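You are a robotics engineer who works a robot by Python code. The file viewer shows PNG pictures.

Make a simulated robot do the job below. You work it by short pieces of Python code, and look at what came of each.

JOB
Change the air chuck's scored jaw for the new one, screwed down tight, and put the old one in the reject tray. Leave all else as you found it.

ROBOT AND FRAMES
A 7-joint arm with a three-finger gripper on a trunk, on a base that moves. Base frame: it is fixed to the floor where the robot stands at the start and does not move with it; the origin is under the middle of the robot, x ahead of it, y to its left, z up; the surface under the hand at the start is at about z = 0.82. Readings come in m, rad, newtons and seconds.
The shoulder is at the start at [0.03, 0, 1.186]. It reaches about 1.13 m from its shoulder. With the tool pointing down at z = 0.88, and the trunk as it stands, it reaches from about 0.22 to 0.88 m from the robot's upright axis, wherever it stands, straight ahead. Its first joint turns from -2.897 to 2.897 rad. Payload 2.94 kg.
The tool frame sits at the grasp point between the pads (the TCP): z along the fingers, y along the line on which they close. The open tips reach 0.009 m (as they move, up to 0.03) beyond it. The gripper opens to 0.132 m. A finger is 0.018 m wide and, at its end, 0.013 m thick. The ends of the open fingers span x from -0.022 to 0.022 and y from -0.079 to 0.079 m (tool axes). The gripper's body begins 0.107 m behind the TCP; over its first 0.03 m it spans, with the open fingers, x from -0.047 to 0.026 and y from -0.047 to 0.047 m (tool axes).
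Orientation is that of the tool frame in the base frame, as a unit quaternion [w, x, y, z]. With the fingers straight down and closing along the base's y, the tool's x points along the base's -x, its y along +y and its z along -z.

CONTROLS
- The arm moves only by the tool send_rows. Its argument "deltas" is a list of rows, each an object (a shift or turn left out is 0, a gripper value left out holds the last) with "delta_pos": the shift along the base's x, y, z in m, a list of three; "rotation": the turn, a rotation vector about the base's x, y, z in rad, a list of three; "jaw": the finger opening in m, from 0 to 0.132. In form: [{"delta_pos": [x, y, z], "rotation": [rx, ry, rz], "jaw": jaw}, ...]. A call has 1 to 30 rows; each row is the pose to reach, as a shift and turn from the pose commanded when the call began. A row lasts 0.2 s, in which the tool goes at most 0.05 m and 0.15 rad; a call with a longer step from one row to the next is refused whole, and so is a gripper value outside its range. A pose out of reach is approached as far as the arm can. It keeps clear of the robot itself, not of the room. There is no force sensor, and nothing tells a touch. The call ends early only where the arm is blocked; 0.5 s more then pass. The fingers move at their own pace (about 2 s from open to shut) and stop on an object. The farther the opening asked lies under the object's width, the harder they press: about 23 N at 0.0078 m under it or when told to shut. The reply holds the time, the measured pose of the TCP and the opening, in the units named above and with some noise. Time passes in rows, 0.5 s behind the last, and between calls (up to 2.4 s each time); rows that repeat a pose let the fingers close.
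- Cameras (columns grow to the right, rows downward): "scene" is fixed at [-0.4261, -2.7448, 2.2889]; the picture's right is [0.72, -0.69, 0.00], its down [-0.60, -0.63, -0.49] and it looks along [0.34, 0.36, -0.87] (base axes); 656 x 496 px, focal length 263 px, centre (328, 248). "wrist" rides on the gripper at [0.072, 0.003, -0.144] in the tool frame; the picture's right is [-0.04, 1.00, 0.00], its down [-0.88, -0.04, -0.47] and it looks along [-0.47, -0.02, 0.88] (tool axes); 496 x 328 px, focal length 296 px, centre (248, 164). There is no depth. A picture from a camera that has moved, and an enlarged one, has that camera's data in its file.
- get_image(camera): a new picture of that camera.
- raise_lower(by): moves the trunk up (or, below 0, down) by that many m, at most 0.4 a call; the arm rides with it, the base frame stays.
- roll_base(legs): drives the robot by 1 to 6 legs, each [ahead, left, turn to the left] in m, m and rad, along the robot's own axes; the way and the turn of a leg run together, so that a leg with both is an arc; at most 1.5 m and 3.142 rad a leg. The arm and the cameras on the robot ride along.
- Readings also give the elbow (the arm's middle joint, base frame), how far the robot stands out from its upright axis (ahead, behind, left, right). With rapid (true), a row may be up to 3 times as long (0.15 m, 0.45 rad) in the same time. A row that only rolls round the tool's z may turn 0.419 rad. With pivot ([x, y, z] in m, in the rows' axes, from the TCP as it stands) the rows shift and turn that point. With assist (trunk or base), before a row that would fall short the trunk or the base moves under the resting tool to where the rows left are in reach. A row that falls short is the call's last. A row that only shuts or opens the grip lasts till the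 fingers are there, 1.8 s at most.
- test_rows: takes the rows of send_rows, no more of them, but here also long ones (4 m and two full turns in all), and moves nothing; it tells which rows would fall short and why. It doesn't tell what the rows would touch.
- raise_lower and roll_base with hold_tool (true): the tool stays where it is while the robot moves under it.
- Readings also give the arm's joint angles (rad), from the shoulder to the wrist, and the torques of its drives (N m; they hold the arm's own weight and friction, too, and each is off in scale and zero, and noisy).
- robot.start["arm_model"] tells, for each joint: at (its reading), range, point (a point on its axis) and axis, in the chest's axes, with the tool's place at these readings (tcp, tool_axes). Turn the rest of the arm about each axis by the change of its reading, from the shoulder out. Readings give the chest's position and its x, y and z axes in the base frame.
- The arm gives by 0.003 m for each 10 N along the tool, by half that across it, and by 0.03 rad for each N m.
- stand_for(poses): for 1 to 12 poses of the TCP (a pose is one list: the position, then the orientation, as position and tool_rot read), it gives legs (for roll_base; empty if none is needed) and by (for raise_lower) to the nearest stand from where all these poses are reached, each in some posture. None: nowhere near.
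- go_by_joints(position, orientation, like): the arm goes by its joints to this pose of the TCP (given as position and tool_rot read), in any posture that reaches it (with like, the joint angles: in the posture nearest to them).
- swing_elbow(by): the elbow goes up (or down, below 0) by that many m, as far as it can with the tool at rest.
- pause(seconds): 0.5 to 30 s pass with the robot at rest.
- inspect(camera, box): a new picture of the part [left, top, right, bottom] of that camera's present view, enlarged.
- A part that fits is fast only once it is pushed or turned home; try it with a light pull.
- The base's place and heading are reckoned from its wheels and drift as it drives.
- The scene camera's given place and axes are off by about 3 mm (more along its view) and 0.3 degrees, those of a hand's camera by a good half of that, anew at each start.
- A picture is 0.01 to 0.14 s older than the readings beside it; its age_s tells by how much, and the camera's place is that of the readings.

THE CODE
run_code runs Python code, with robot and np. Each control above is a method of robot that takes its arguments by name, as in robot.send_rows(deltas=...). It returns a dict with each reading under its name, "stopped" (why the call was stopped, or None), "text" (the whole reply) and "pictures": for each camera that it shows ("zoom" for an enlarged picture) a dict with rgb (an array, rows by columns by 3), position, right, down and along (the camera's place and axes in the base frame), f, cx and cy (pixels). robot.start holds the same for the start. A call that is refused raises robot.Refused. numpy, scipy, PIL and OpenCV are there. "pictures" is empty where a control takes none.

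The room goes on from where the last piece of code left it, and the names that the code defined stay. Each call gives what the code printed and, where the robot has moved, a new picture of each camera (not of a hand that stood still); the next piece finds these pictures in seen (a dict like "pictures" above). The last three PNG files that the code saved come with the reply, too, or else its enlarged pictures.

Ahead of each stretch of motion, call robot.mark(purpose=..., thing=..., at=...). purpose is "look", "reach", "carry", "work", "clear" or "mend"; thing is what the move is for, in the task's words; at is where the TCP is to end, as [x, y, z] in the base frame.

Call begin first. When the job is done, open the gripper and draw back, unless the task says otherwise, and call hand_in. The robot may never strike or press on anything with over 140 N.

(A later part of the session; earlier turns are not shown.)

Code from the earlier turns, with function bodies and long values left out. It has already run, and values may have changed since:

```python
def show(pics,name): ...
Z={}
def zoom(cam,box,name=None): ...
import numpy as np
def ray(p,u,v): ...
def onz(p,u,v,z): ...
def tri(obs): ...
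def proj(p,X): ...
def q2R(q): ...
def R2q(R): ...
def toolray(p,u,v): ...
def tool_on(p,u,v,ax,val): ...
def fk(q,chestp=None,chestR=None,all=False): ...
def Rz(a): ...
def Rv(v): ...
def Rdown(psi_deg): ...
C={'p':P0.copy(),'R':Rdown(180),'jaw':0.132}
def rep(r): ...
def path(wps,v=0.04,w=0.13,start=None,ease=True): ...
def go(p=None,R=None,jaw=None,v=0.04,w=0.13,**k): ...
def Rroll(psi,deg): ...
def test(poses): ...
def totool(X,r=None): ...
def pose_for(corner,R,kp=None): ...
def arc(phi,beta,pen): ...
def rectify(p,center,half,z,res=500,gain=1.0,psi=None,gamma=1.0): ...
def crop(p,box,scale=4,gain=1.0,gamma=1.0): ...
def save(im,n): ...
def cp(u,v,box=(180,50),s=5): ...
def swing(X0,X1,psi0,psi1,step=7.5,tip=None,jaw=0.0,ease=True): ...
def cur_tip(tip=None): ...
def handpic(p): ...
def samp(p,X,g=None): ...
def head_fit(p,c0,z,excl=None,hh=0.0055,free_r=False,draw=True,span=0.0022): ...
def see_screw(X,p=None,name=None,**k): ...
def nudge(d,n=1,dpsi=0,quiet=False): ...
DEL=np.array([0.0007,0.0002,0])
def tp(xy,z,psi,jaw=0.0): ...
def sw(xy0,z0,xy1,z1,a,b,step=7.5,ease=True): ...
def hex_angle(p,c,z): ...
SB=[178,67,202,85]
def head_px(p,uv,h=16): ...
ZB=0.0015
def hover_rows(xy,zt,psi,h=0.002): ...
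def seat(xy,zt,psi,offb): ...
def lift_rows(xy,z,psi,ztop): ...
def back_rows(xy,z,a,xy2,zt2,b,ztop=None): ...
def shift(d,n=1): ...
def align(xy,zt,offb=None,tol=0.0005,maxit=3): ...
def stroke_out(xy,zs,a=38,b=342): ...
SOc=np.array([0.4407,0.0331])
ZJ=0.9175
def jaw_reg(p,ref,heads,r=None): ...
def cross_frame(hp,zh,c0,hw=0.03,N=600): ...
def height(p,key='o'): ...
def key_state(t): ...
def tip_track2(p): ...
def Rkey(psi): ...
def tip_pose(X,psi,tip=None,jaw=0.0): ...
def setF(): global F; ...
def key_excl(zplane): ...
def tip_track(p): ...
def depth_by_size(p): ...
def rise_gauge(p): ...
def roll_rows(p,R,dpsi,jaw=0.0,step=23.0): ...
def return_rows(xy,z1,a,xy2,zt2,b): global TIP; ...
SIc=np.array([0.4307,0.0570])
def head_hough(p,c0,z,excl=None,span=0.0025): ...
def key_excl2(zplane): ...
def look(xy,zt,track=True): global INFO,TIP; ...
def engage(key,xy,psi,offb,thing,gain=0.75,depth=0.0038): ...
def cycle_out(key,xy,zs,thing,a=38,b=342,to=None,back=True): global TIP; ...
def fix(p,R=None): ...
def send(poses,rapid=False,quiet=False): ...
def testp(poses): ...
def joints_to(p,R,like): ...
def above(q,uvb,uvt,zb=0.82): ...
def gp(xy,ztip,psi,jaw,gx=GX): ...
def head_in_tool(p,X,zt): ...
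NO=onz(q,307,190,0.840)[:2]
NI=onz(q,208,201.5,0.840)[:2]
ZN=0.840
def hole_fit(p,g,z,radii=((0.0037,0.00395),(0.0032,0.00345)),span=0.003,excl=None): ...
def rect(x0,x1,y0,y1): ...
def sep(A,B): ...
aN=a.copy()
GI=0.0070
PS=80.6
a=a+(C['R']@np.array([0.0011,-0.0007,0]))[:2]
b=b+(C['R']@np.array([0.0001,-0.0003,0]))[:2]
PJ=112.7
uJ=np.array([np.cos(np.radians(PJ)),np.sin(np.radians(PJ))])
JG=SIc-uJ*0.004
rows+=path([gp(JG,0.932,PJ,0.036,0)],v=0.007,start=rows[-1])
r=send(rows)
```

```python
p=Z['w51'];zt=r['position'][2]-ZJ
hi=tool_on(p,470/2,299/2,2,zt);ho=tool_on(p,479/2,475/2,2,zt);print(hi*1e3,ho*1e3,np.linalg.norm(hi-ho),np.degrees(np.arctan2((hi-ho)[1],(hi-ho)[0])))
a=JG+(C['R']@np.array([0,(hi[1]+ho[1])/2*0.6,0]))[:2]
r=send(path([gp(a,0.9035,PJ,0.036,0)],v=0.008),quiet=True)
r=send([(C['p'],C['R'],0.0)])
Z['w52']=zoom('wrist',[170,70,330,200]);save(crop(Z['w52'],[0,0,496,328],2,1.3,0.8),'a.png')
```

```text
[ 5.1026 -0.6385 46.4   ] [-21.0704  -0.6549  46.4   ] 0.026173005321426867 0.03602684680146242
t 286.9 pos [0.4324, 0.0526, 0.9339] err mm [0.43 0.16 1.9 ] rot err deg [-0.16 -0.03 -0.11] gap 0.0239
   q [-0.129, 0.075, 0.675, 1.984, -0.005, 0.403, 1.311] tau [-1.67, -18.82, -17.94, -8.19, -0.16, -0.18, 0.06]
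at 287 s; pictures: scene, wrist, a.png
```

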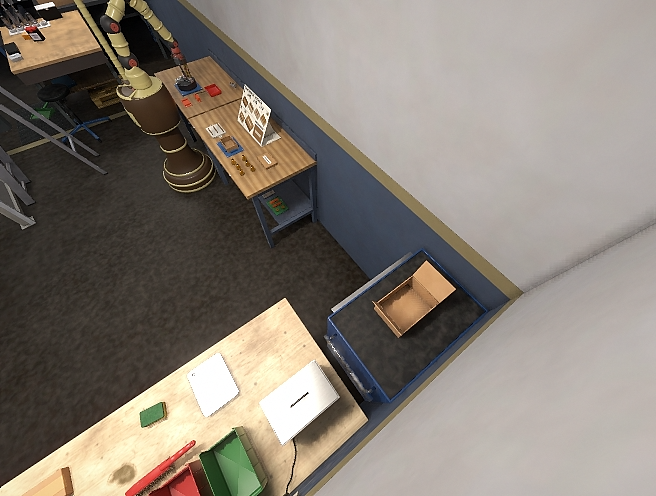

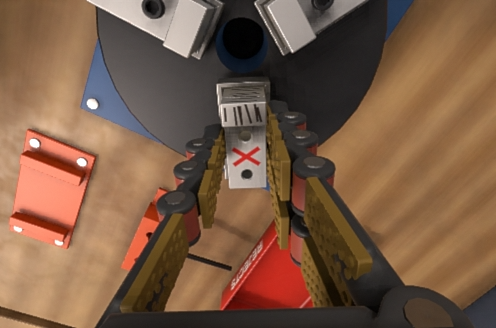

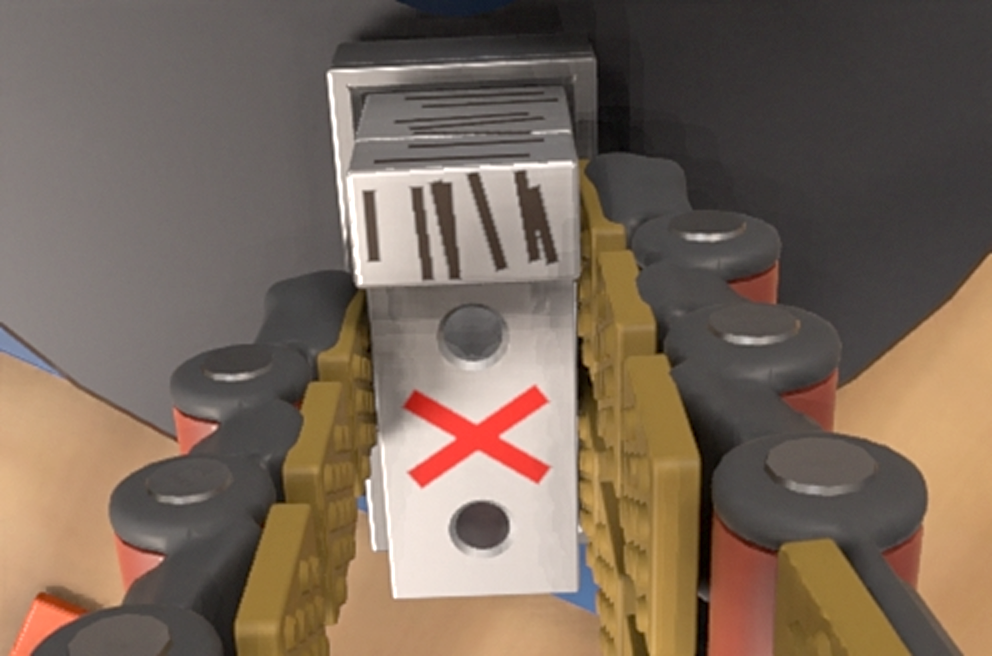

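```python
REF=dict(p=C['p'].copy(),R=C['R'].copy(),r=C['r'],a=a.copy())
TR=np.array([0.549,-0.129])
robot.mark(purpose='carry',thing='old jaw',at=gp(TR,0.83,108,0,0)[0].tolist())
rows=path([gp(a,0.916,PJ,0,0)],v=0.005)
rows+=path([gp(a+[0.004,-0.01],0.935,PJ,0,0),gp(a+[0.03,-0.055],0.94,112,0,0)],v=0.02,start=rows[-1])
r=send(rows)
Z['w53']=robot.get_image(camera='wrist')['pictures']['wrist']
c=proj(Z['w53'],np.r_[JG,0.899]);print(c)
Z['w53z']=zoom('wrist',[int(c[0])-70,max(0,int(c[1])-50),int(c[0])+70,max(0,int(c[1])-50)+100]);save(crop(Z['w53z'],[0,0,496,328],2,1.3,0.8),'a.png');save(zoom('scene',SB)['rgb'],'b.png')
```

```text
t 289.1 pos [0.462, -0.001, 0.9701] err mm [0.04 1.56 1.6 ] rot err deg [ 0.25 -0.03 -0.14] gap 0.0239
   q [0.007, 0.065, 0.616, 1.943, 0.007, 0.515, 1.173] tau [-1.53, -19.88, -18.9, -9.6, -0.09, -0.19, -0.01]
[231.5885  23.7018]
at 289 s; pictures: scene, wrist, a.png, b.png
```

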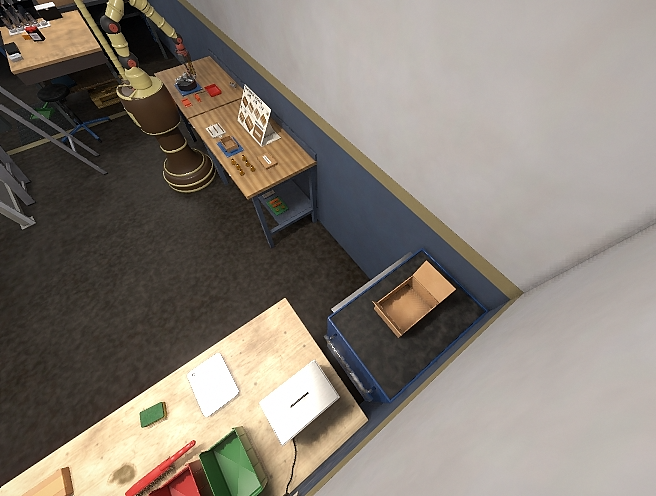

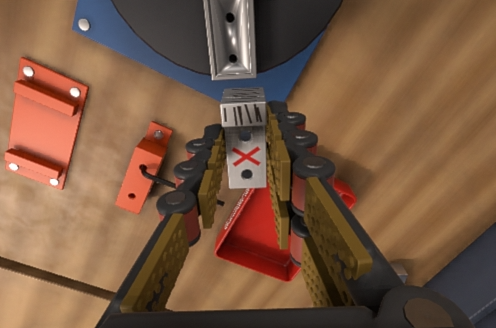

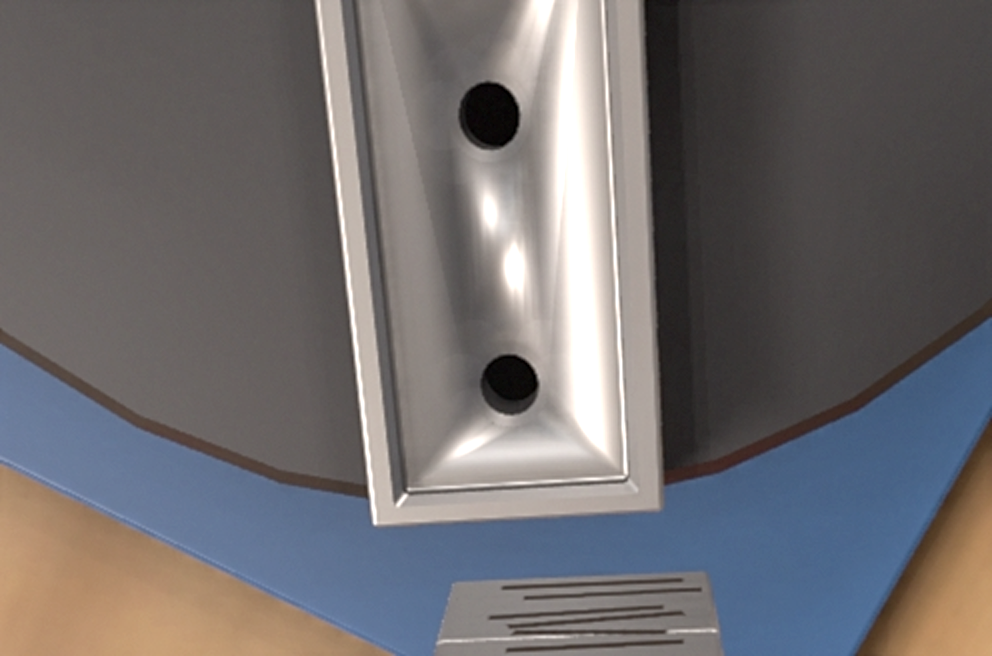

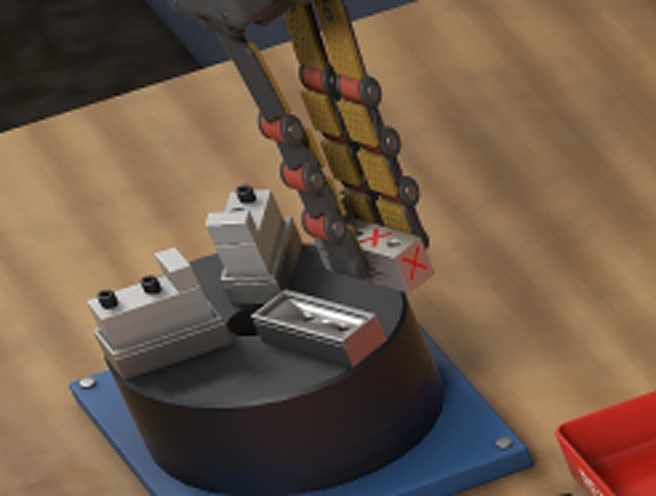

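```python
p=fix(Z['w53z'])
fl=[onz(p,u/2,v/2,0.8975) for u,v in [(407,490),(627,478),(489,116),(510,385)]];print(fl,np.linalg.norm(fl[0]-fl[1]),np.linalg.norm(fl[2]-fl[3]))
rm=[onz(p,u/2,v/2,0.8995) for u,v in [(396,507),(638,494),(373,527),(663,510)]];print(np.linalg.norm(rm[0]-rm[1]),np.linalg.norm(rm[2]-rm[3]))
rows=path([gp(TR+[-0.02,0.03],0.90,109,0,0),gp(TR,0.86,108,0,0)],v=0.03)
rows+=path([gp(TR,0.8305,108,0,0)],v=0.007,start=rows[-1])
r=send(rows)
save(zoom('scene',[200,76,228,102])['rgb'],'b.png')
```

```text
[array([0.4344, 0.0204, 0.8975]), array([0.4566, 0.0296, 0.8975]), array([0.4316, 0.0583, 0.8975]), array([0.4416, 0.0346, 0.8975])] 0.02404228541617386 0.025740480086528947
0.026304654751129083 0.03166965589624121
t 292.8 pos [0.5491, -0.1321, 0.862] err mm [ 0.07 -2.37  3.  ] rot err deg [0.   0.   0.23] gap 0.0239
   q [0.25, 0.431, 0.634, 1.616, -0.002, 0.454, 1.005] tau [-1.43, -26.7, -21.03, -9.16, -0.15, -0.03, 0.08]
at 293 s; pictures: scene, wrist, b.png
```

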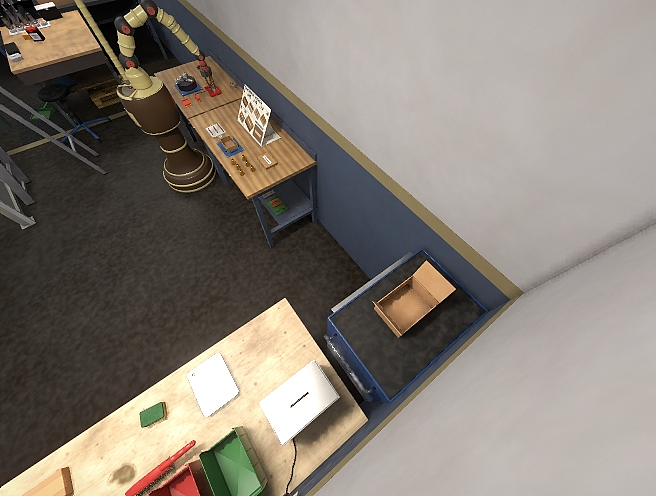

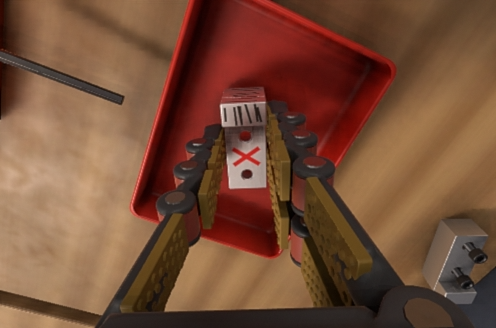

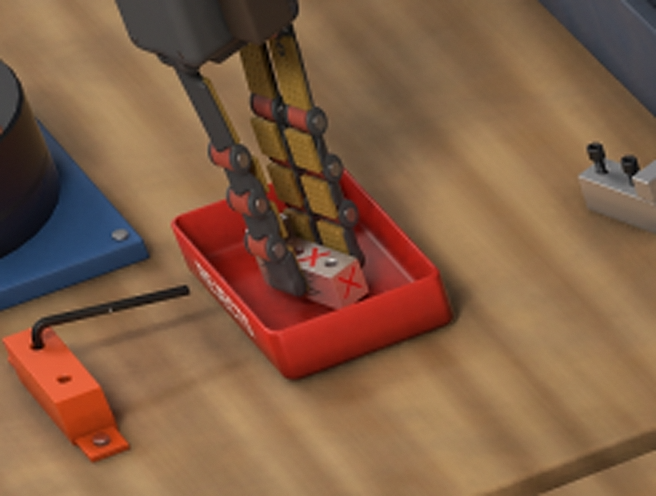

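```python
r=send([gp(TR,0.829,108,0,0),gp(TR,0.8275,108,0,0)])
robot.mark(purpose='clear',thing='old jaw',at=gp(TR,0.875,108,0.036,0)[0].tolist())
r=send([(C['p'],C['R'],0.036)],quiet=True)
PN=105.6;uN=np.array([np.cos(np.radians(PN)),np.sin(np.radians(PN))])
NG=aN+uN*0.004
robot.mark(purpose='reach',thing='new jaw',at=gp(NG,0.826,PN,0.036,0)[0].tolist())
rows=path([gp(TR,0.862,108,0.036,0),gp(TR+[0.04,-0.012],0.885,107.5,0.036,0),gp(NG+[-0.02,0.006],0.88,PN,0.036,0),gp(NG,0.868,PN,0.036,0)],v=0.03)
rows+=path([gp(NG,0.855,PN,0.036,0)],v=0.007,start=rows[-1])
r=send(rows)
Z['w54']=zoom('wrist',[170,60,330,190]);save(crop(Z['w54'],[0,0,496,328],2,1.3,0.8),'a.png');save(zoom('scene',[200,72,244,105])['rgb'],'b.png')
```

```text
t 293.4 pos [0.55, -0.13, 0.8604] err mm [ 0.97 -0.27  4.4 ] rot err deg [-0.13 -0.19  0.23] gap 0.0239
   q [0.248, 0.435, 0.635, 1.614, -0.002, 0.45, 1.007] tau [-1.95, -24.82, -18.62, -7.0, 0.02, 0.18, -0.02]
t 297.5 pos [0.7383, -0.1908, 0.8829] err mm [-0.92 -0.25 -0.6 ] rot err deg [-0.23 -0.11  0.25] gap 0.0355
   q [0.264, 0.831, 0.38, 1.084, -0.002, 0.838, 1.031] tau [-1.49, -37.17, -24.78, -12.66, -0.14, -0.19, -0.02]
at 297 s; pictures: scene, wrist, a.png, b.png
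```

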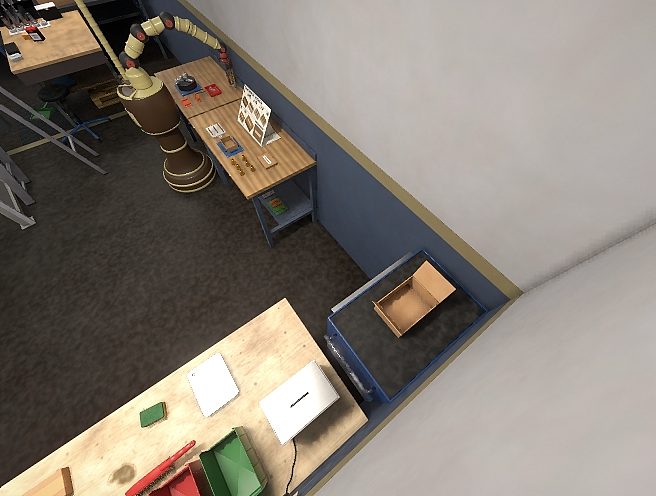

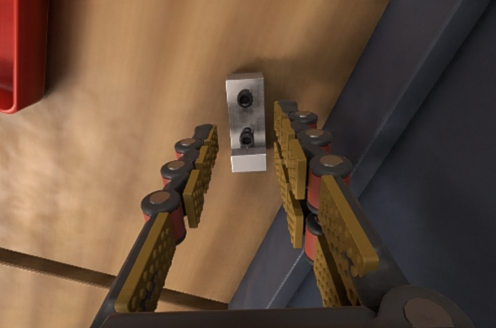

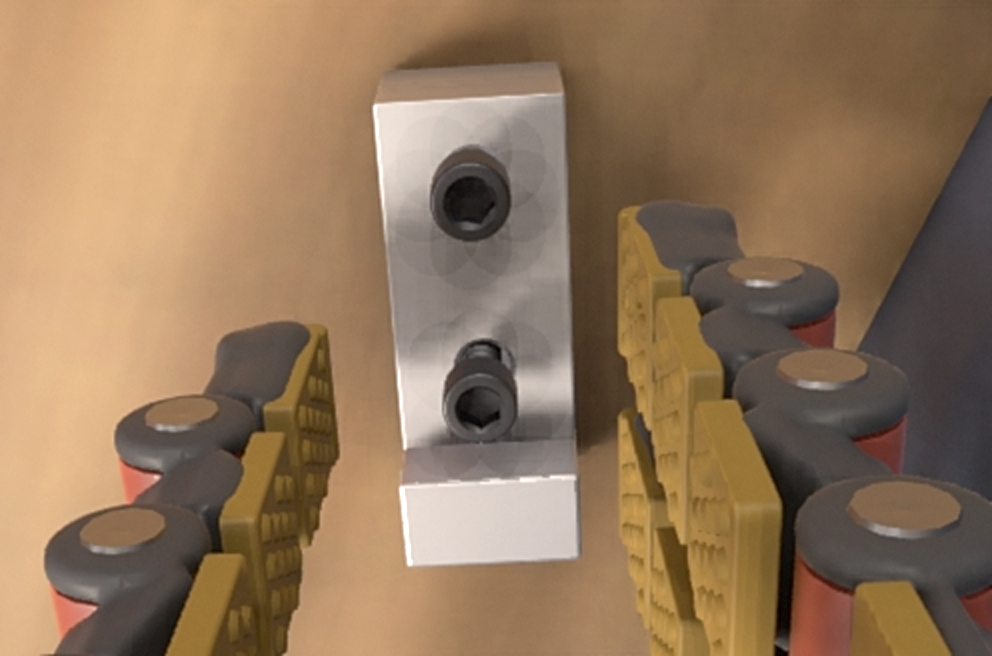

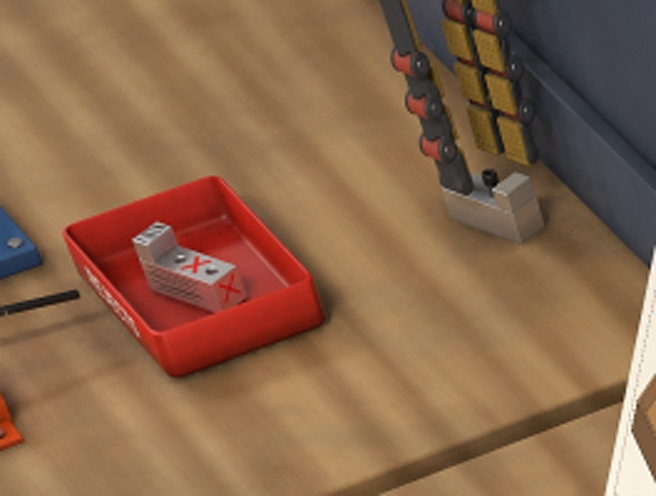

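```python
p=Z['w54'];zt=r['position'][2]-ZN
cs=[tool_on(p,u/2,v/2,2,zt) for u,v in [(375,104),(564,95)]];print([c*1e3 for c in cs])
st=[tool_on(p,u/2,v/2,2,zt-0.0105) for u,v in [(407,564),(579,559)]];print([c*1e3 for c in st])
a=NG+(C['R']@np.array([0,(cs[0][1]+cs[1][1])/2*0.6,0]))[:2]
r=send(path([gp(a,0.8272,PN,0.036,0)],v=0.008),quiet=True)
r=send([(C['p'],C['R'],0.0)])
Z['w55']=zoom('wrist',[170,70,330,200]);save(crop(Z['w55'],[0,0,496,328],2,1.3,0.8),'a.png')
```

```text
[array([ 31.9746, -10.9538,  42.9   ]), array([32.0285, 12.2301, 42.9   ])]
[array([-27.0998, -10.6504,  32.4   ]), array([-27.3728,  12.5984,  32.4   ])]
t 299.9 pos [0.7397, -0.191, 0.8566] err mm [ 0.11 -0.55  0.9 ] rot err deg [-0.16 -0.02 -0.07] gap 0.0239
   q [0.264, 0.876, 0.386, 1.058, -0.002, 0.817, 1.038] tau [-1.57, -37.34, -25.0, -12.47, 0.08, -0.15, -0.09]
at 300 s; pictures: scene, wrist, a.png
```

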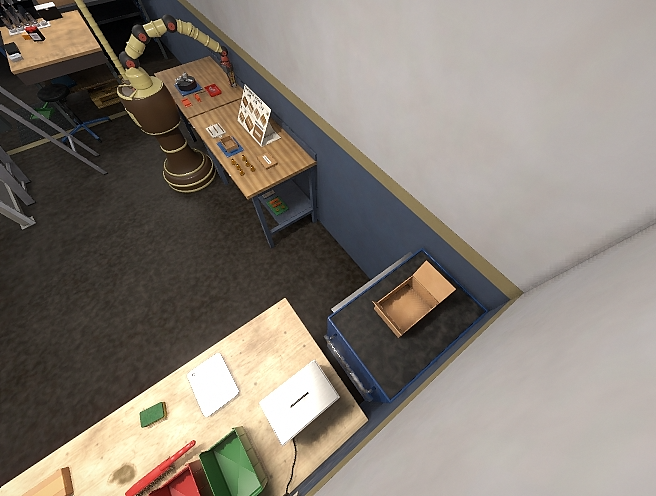

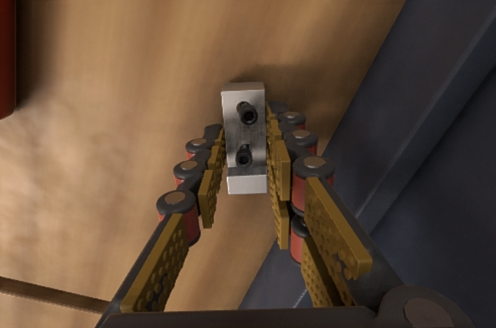

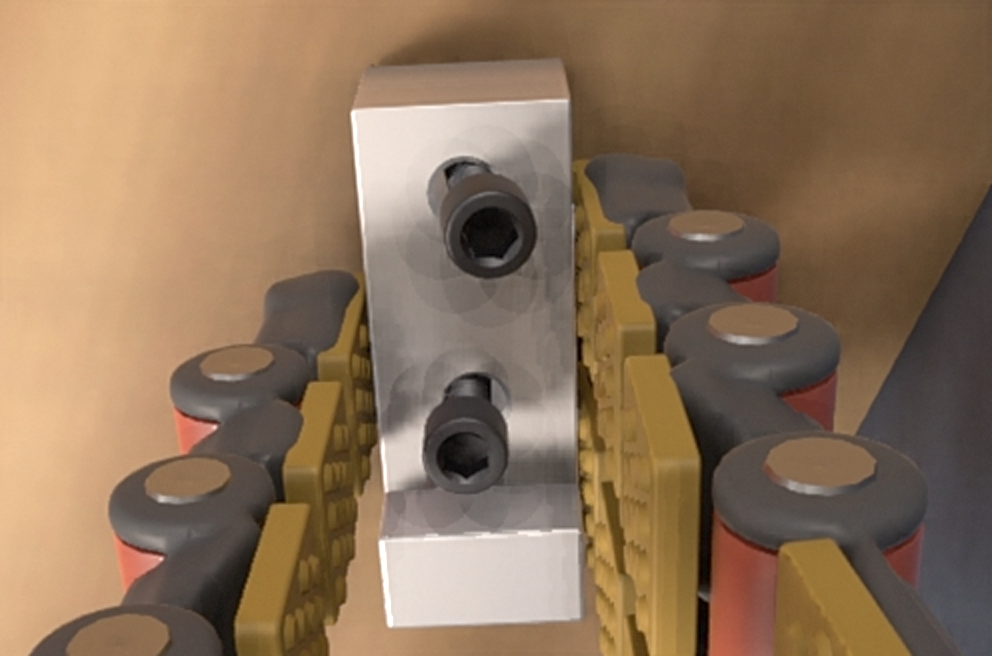

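```python
robot.mark(purpose='carry',thing='new jaw',at=gp(JG,0.904,292.7,0,0)[0].tolist())
r=send(path([gp(a,0.845,PN,0,0)],v=0.005))
Z['w56']=zoom('wrist',[170,70,330,200]);save(crop(Z['w56'],[0,0,496,328],2,1.3,0.8),'a.png');save(zoom('scene',[215,72,245,95])['rgb'],'b.png')
```

```text
t 301.2 pos [0.7405, -0.1902, 0.8749] err mm [0.91 0.25 1.4 ] rot err deg [-0.16 -0.02 -0.07] gap 0.0239
   q [0.264, 0.85, 0.38, 1.068, -0.002, 0.836, 1.038] tau [-1.42, -37.15, -25.92, -13.74, 0.03, -0.04, -0.02]
at 301 s; pictures: scene, wrist, a.png, b.png
```

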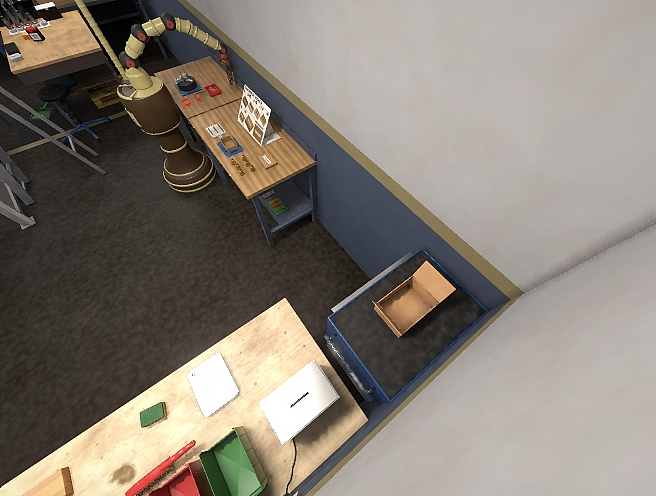

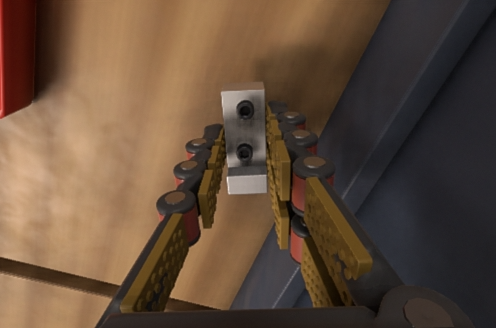

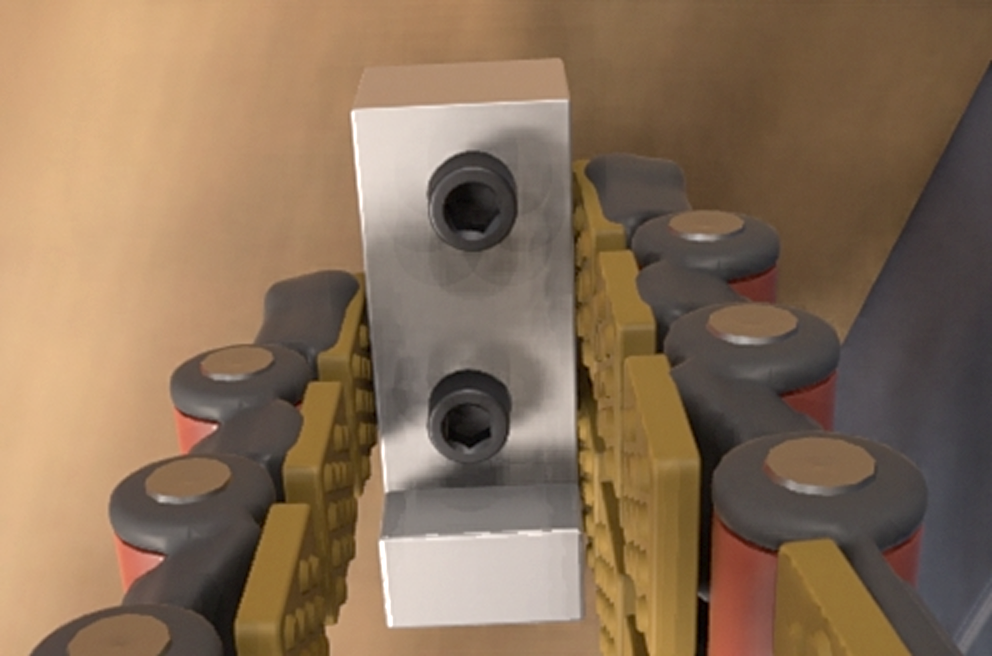

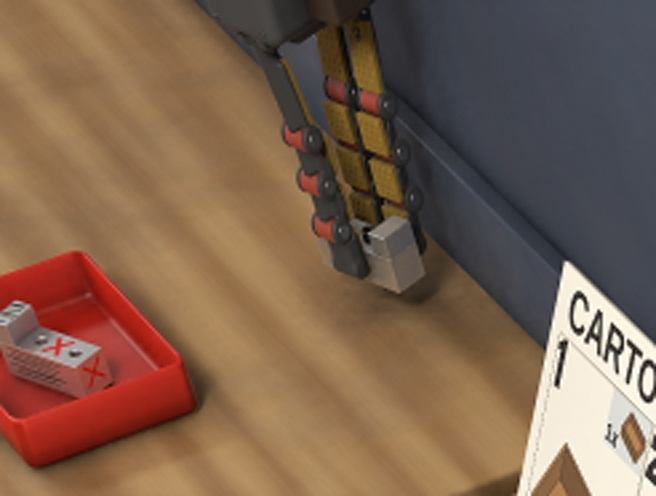

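```python
p=Z['w56'];ZB_=0.0366
top=[tool_on(p,u/2,v/2,2,ZB_-0.020) for u,v in [(353,110),(569,99)]];bot=[tool_on(p,u/2,v/2,2,ZB_) for u,v in [(367,68),(561,59)]]
print(np.array(top)*1e3,np.array(bot)*1e3)
st=[tool_on(p,u/2,v/2,2,ZB_-0.0305) for u,v in [(385,627),(582,620)]];print(np.array(st)*1e3)
ho=tool_on(Z['w55'],467/2,194/2,2,ZB_-0.02);print('outer hole',ho*1e3)
for uv in [(472,209),(469,426)]: print('head',tool_on(p,uv[0]/2,uv[1]/2,2,ZB_-0.0257)*1e3)
# old jaw, for the spacing of holes and ends
q52=Z['w52'];print([tool_on(q52,u/2,v/2,2,0.0164)*1e3 for u,v in [(473,336),(482,526),(392,597),(578,592)]])
JO=np.array([ho[0],(top[0][1]+top[1][1])/2,ZB_])    # outer hole at the jaw's underside, tool frame
def jp(xy,zbot,psi=292.7,jaw=0.0):
    R=Rdown(psi);return (np.array([xy[0],xy[1],zbot-ZB])-R@(JO+DEL),R,jaw)
tgt=jp(SOc,0.8975+0.012)
rows=path([(C['p']+[-0.02,0.015,0.05],Rdown(118),0),(np.array([0.60,-0.08,0.985]),Rdown(195),0),(tgt[0]+[0.03,-0.035,0.035],Rdown(280),0),(tgt[0]+[0,0,0.018],Rdown(292.7),0)],v=0.03,w=0.13)
rows+=path([tgt],v=0.007,start=rows[-1])
print(len(rows),testp(rows))
r=send(rows)
Z['w57']=zoom('wrist',[195,50,300,120]);save(crop(Z['w57'],[0,0,496,328],2,1.2,0.9),'a.png');save(zoom('scene',SB)['rgb'],'b.png')
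```

```text
[[ 31.9246 -11.6487  16.6   ]
 [ 32.0723  11.5064  16.6   ]] [[ 31.7182 -11.5281  36.6   ]
 [ 31.7484  11.567   36.6   ]]
[[-27.618  -12.1541   6.1   ]
 [-27.6833  11.4618   6.1   ]]
outer hole [22.0998  0.0928 16.6   ]
head [22.2412  0.6872 10.9   ]
head [-3.5788 -0.915  10.9   ]
[array([ 5.2482, -0.0593, 16.4   ]), array([-20.1534,  -0.1754,  16.4   ]), array([-30.0445, -12.0445,  16.4   ]), array([-30.3611,  11.521 ,  16.4   ])]
31 would fall short: row 26, 27, 28, 29, 30 (row 26: joint 7 at its end (1 is at the shoulder); short by 0.008 m and 1.396 rad; another posture of the arm reaches the last pose; with assist the robot looks for a place from which the rows are in reach)
t 309.0 pos [0.433, 0.0539, 0.9469] err mm [ 0.98 -0.28  2.3 ] rot err deg [ 0.03  0.25 -0.02] gap 0.0239
   q [-0.129, 0.038, 0.689, 1.972, 0.002, 0.443, -1.84] tau [-0.85, -18.93, -18.93, -8.15, -0.02, -0.11, -0.05]
at 309 s; pictures: scene, wrist, a.png, b.png
```

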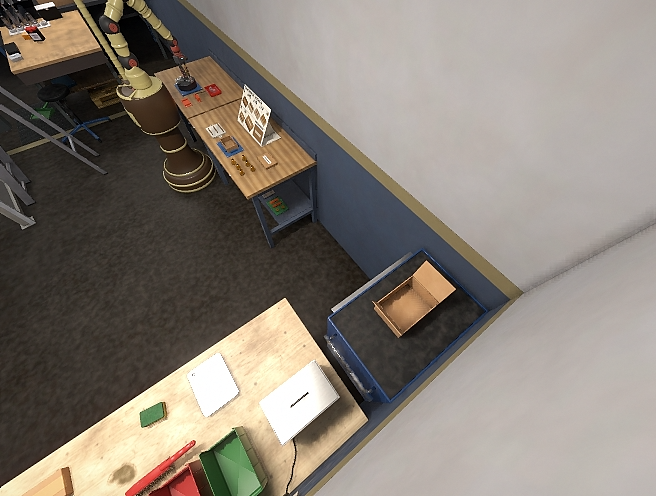

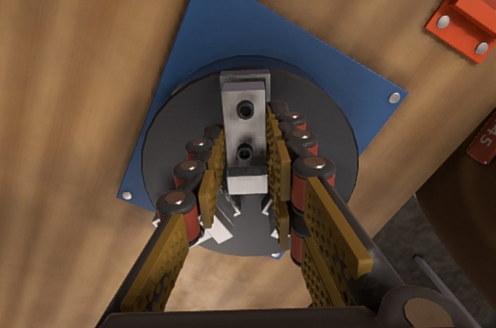

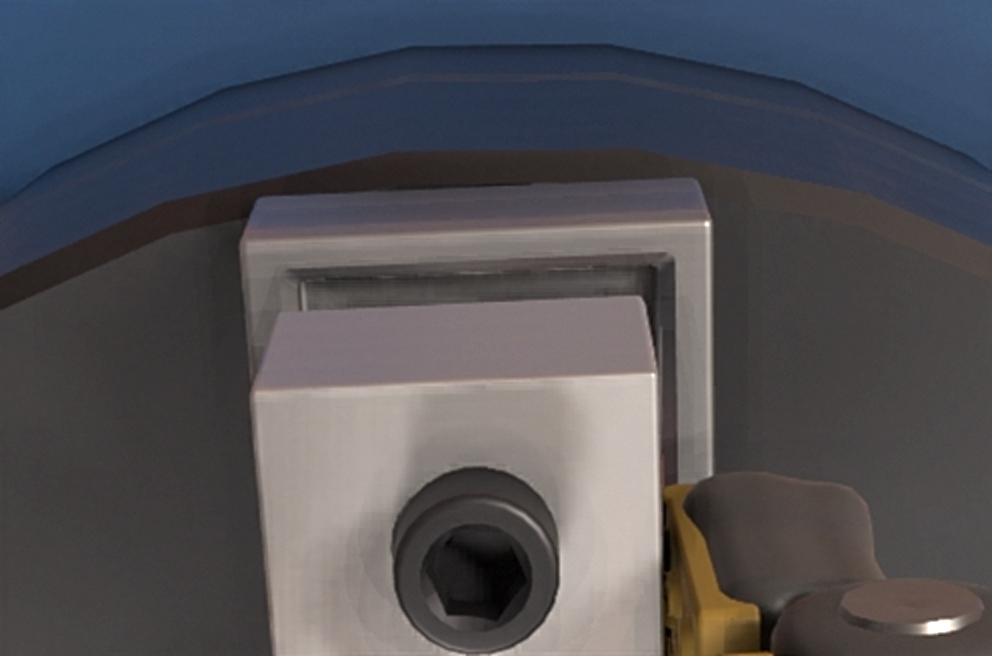

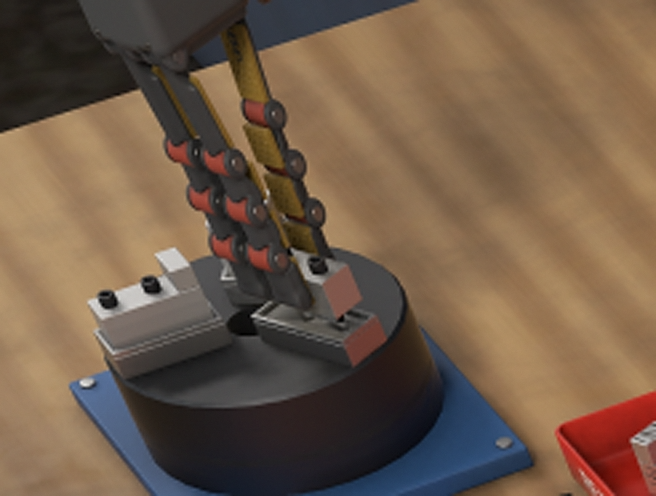

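```python
p=Z['w57'];zf=r['position'][2]-0.8975
jb=np.array([tool_on(p,u/2,v/2,2,ZB_) for u,v in [(281,312),(642,296)]])
fl=np.array([tool_on(p,u/2,v/2,2,zf) for u,v in [(301,281),(655,266)]])
ch=np.array([tool_on(p,u/2,v/2,2,zf-0.002) for u,v in [(287,269),(673,253)]])
rm=np.array([tool_on(p,u/2,v/2,2,zf-0.002) for u,v in [(243,240),(711,221)]])
for n,x in (('jaw',jb),('floor',fl),('chamfer',ch),('rim',rm)): print(n,x.mean(0)*1e3,np.linalg.norm(x[0]-x[1])*1e3,np.degrees(np.arctan2((x[1]-x[0])[0],(x[1]-x[0])[1])))
print(SOc,r['position'])
```

```text
jaw [31.8091  0.1367 36.6   ] 23.132417467493138 -0.042779534525319
floor [30.8842  1.0826 49.4   ] 24.17132161239476 -0.16382650098507068
chamfer [32.1428  1.2866 47.4   ] 26.02609520504598 -0.22010867412999952
rim [34.1569  1.1748 47.4   ] 31.393307172172285 -0.27849522020274897
[0.4407 0.0331] [0.433, 0.0539, 0.9469]
at 309 s; pictures: none, as the robot has not moved
```

```python
a=SOc+np.array([-0.00146,0.0009])*0.7
r=send(path([jp(a,0.8975+0.0062)],v=0.003))
Z['w58']=zoom('wrist',[195,50,300,120]);save(crop(Z['w58'],[0,0,496,328],2,1.2,0.9),'a.png')
```

```text
t 310.1 pos [0.4313, 0.0549, 0.9405] err mm [0.3  0.09 1.7 ] rot err deg [ 0.03  0.25 -0.02] gap 0.0239
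   q [-0.134, 0.047, 0.696, 1.969, 0.002, 0.429, -1.834] tau [-1.71, -18.27, -18.4, -8.92, -0.04, -0.03, -0.01]
at 310 s; pictures: scene, wrist, a.png
```

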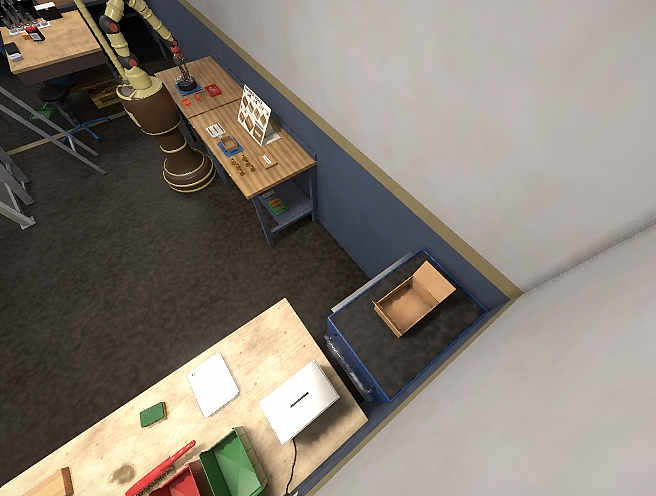

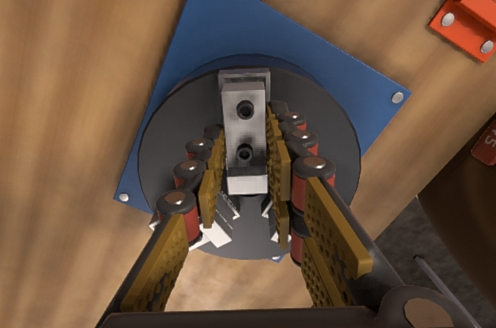

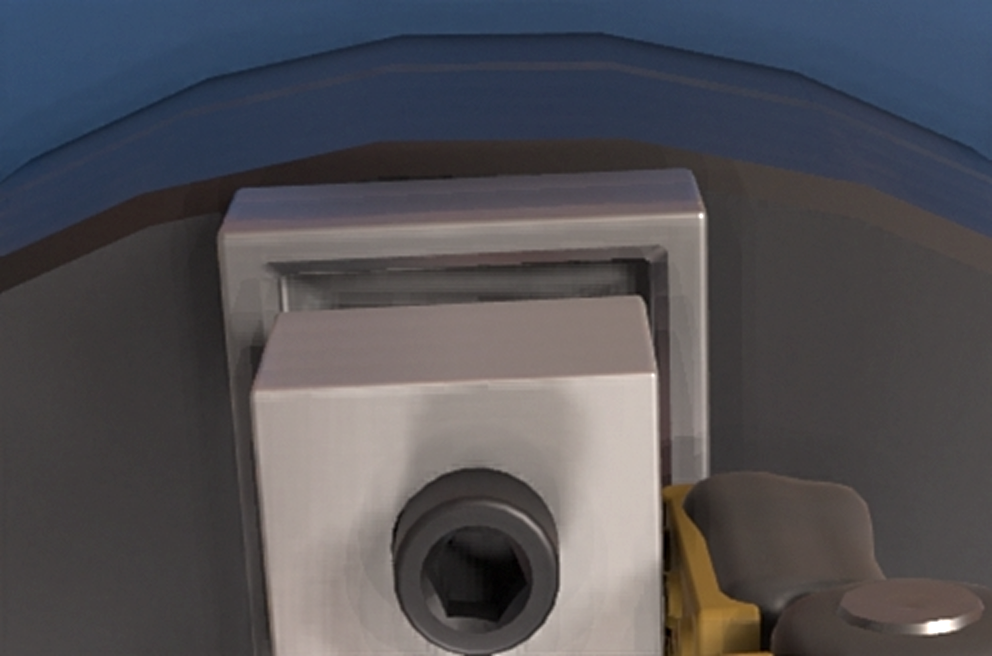

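```python
p=Z['w58'];zf=r['position'][2]-0.8975
fl=np.array([tool_on(p,u/2,v/2,2,zf) for u,v in [(282,275),(648,259)]]);rm=np.array([tool_on(p,u/2,v/2,2,zf-0.002) for u,v in [(221,234),(705,213)]])
print(fl.mean(0)*1e3,np.linalg.norm(fl[0]-fl[1])*1e3,rm.mean(0)*1e3)
off=np.array([fl.mean(0)[0]-0.0005-jb.mean(0)[0],rm.mean(0)[1]-jb.mean(0)[1],0]);print(off*1e3)
if np.linalg.norm(off)<0.0009:
    a=a+(C['R']@off)[:2]*0.5
    r=send(path([jp(a,0.8975-0.0008)],v=0.002))
    Z['w59']=zoom('wrist',[195,50,300,120]);save(crop(Z['w59'],[0,0,496,328],2,1.2,0.9),'a.png');save(zoom('scene',SB)['rgb'],'b.png')
    Z['w59b']=zoom('wrist',[170,70,330,200]);save(crop(Z['w59b'],[0,0,496,328],2,1.3,0.8),'c.png')
```

```text
[32.7415  0.3474 43.    ] 24.13613908201733 [35.9421  0.3875 41.    ]
[0.4324 0.2508 0.    ]
t 311.2 pos [0.4303, 0.0546, 0.9355] err mm [-0.67  0.03  3.7 ] rot err deg [-0.16  0.38 -0.27] gap 0.0239
   q [-0.136, 0.059, 0.703, 1.962, -0.007, 0.419, -1.822] tau [-1.56, -17.48, -18.21, -8.19, 0.31, -0.73, -0.33]
at 311 s; pictures: scene, wrist, a.png, b.png, c.png
```

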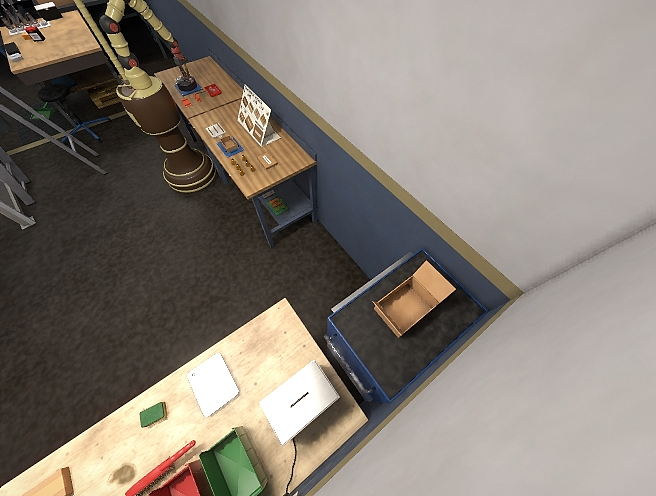

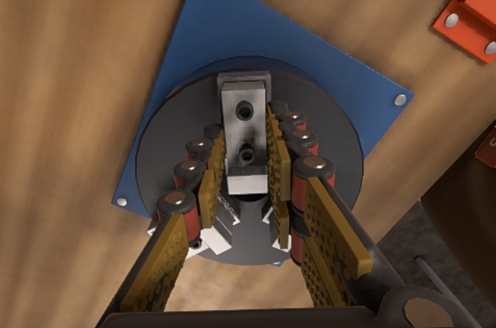

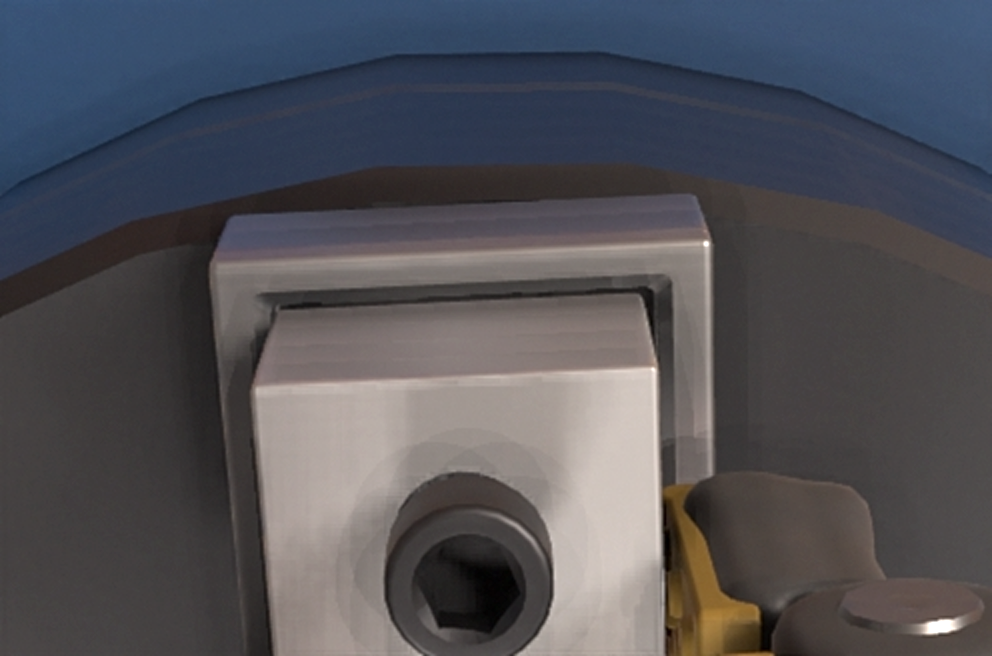

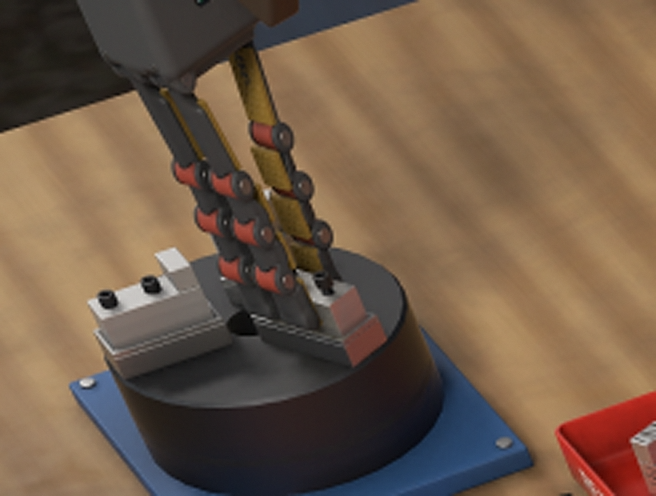

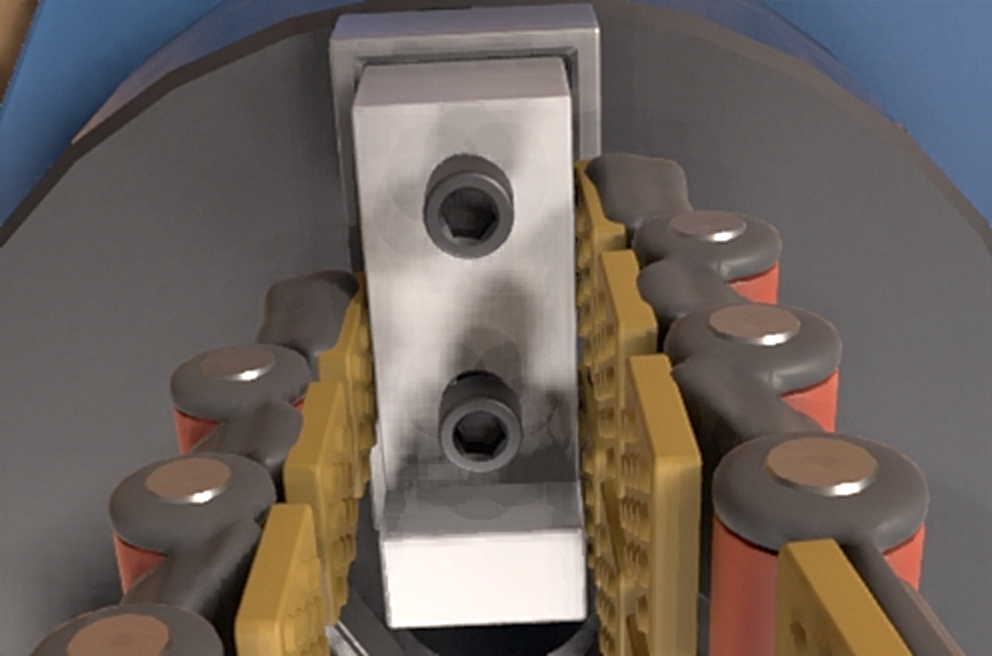

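```python
robot.mark(purpose='clear',thing='new jaw',at=(C['p']+[0,0,0.035]).tolist())
r=send([(C['p'],C['R'],0.036)])
Z['w60']=zoom('wrist',[170,70,330,200]);save(crop(Z['w60'],[0,0,496,328],2,1.3,0.8),'a.png')
r=send(path([(C['p']+[0,0,0.036],C['R'],0.036)],v=0.012))
Z['w61']=zoom('wrist',[195,55,300,165]);save(crop(Z['w61'],[0,0,496,328],2,1.3,0.8),'c.png')
s=zoom('scene',SB,'s61');save(np.hstack([crop(Z[k],[240,230,400,370],4) for k in ('s_i6','s61')]),'b.png')
```

```text
t 312.3 pos [0.4315, 0.0537, 0.9321] err mm [ 0.53 -0.87  0.3 ] rot err deg [-0.06 -0.1  -0.27] gap 0.0358
   q [-0.134, 0.058, 0.707, 1.965, 0.0, 0.405, -1.831] tau [-0.56, -18.25, -18.53, -7.4, -0.02, -0.06, -0.06]
t 313.5 pos [0.4308, 0.0534, 0.9692] err mm [-0.17 -1.17  1.4 ] rot err deg [ 0.1  -0.06 -0.27] gap 0.0358
   q [-0.134, -0.003, 0.663, 1.991, 0.002, 0.483, -1.831] tau [-1.12, -16.36, -18.56, -9.51, -0.02, 0.02, 0.01]
at 314 s; pictures: scene, wrist, a.png, c.png, b.png
```

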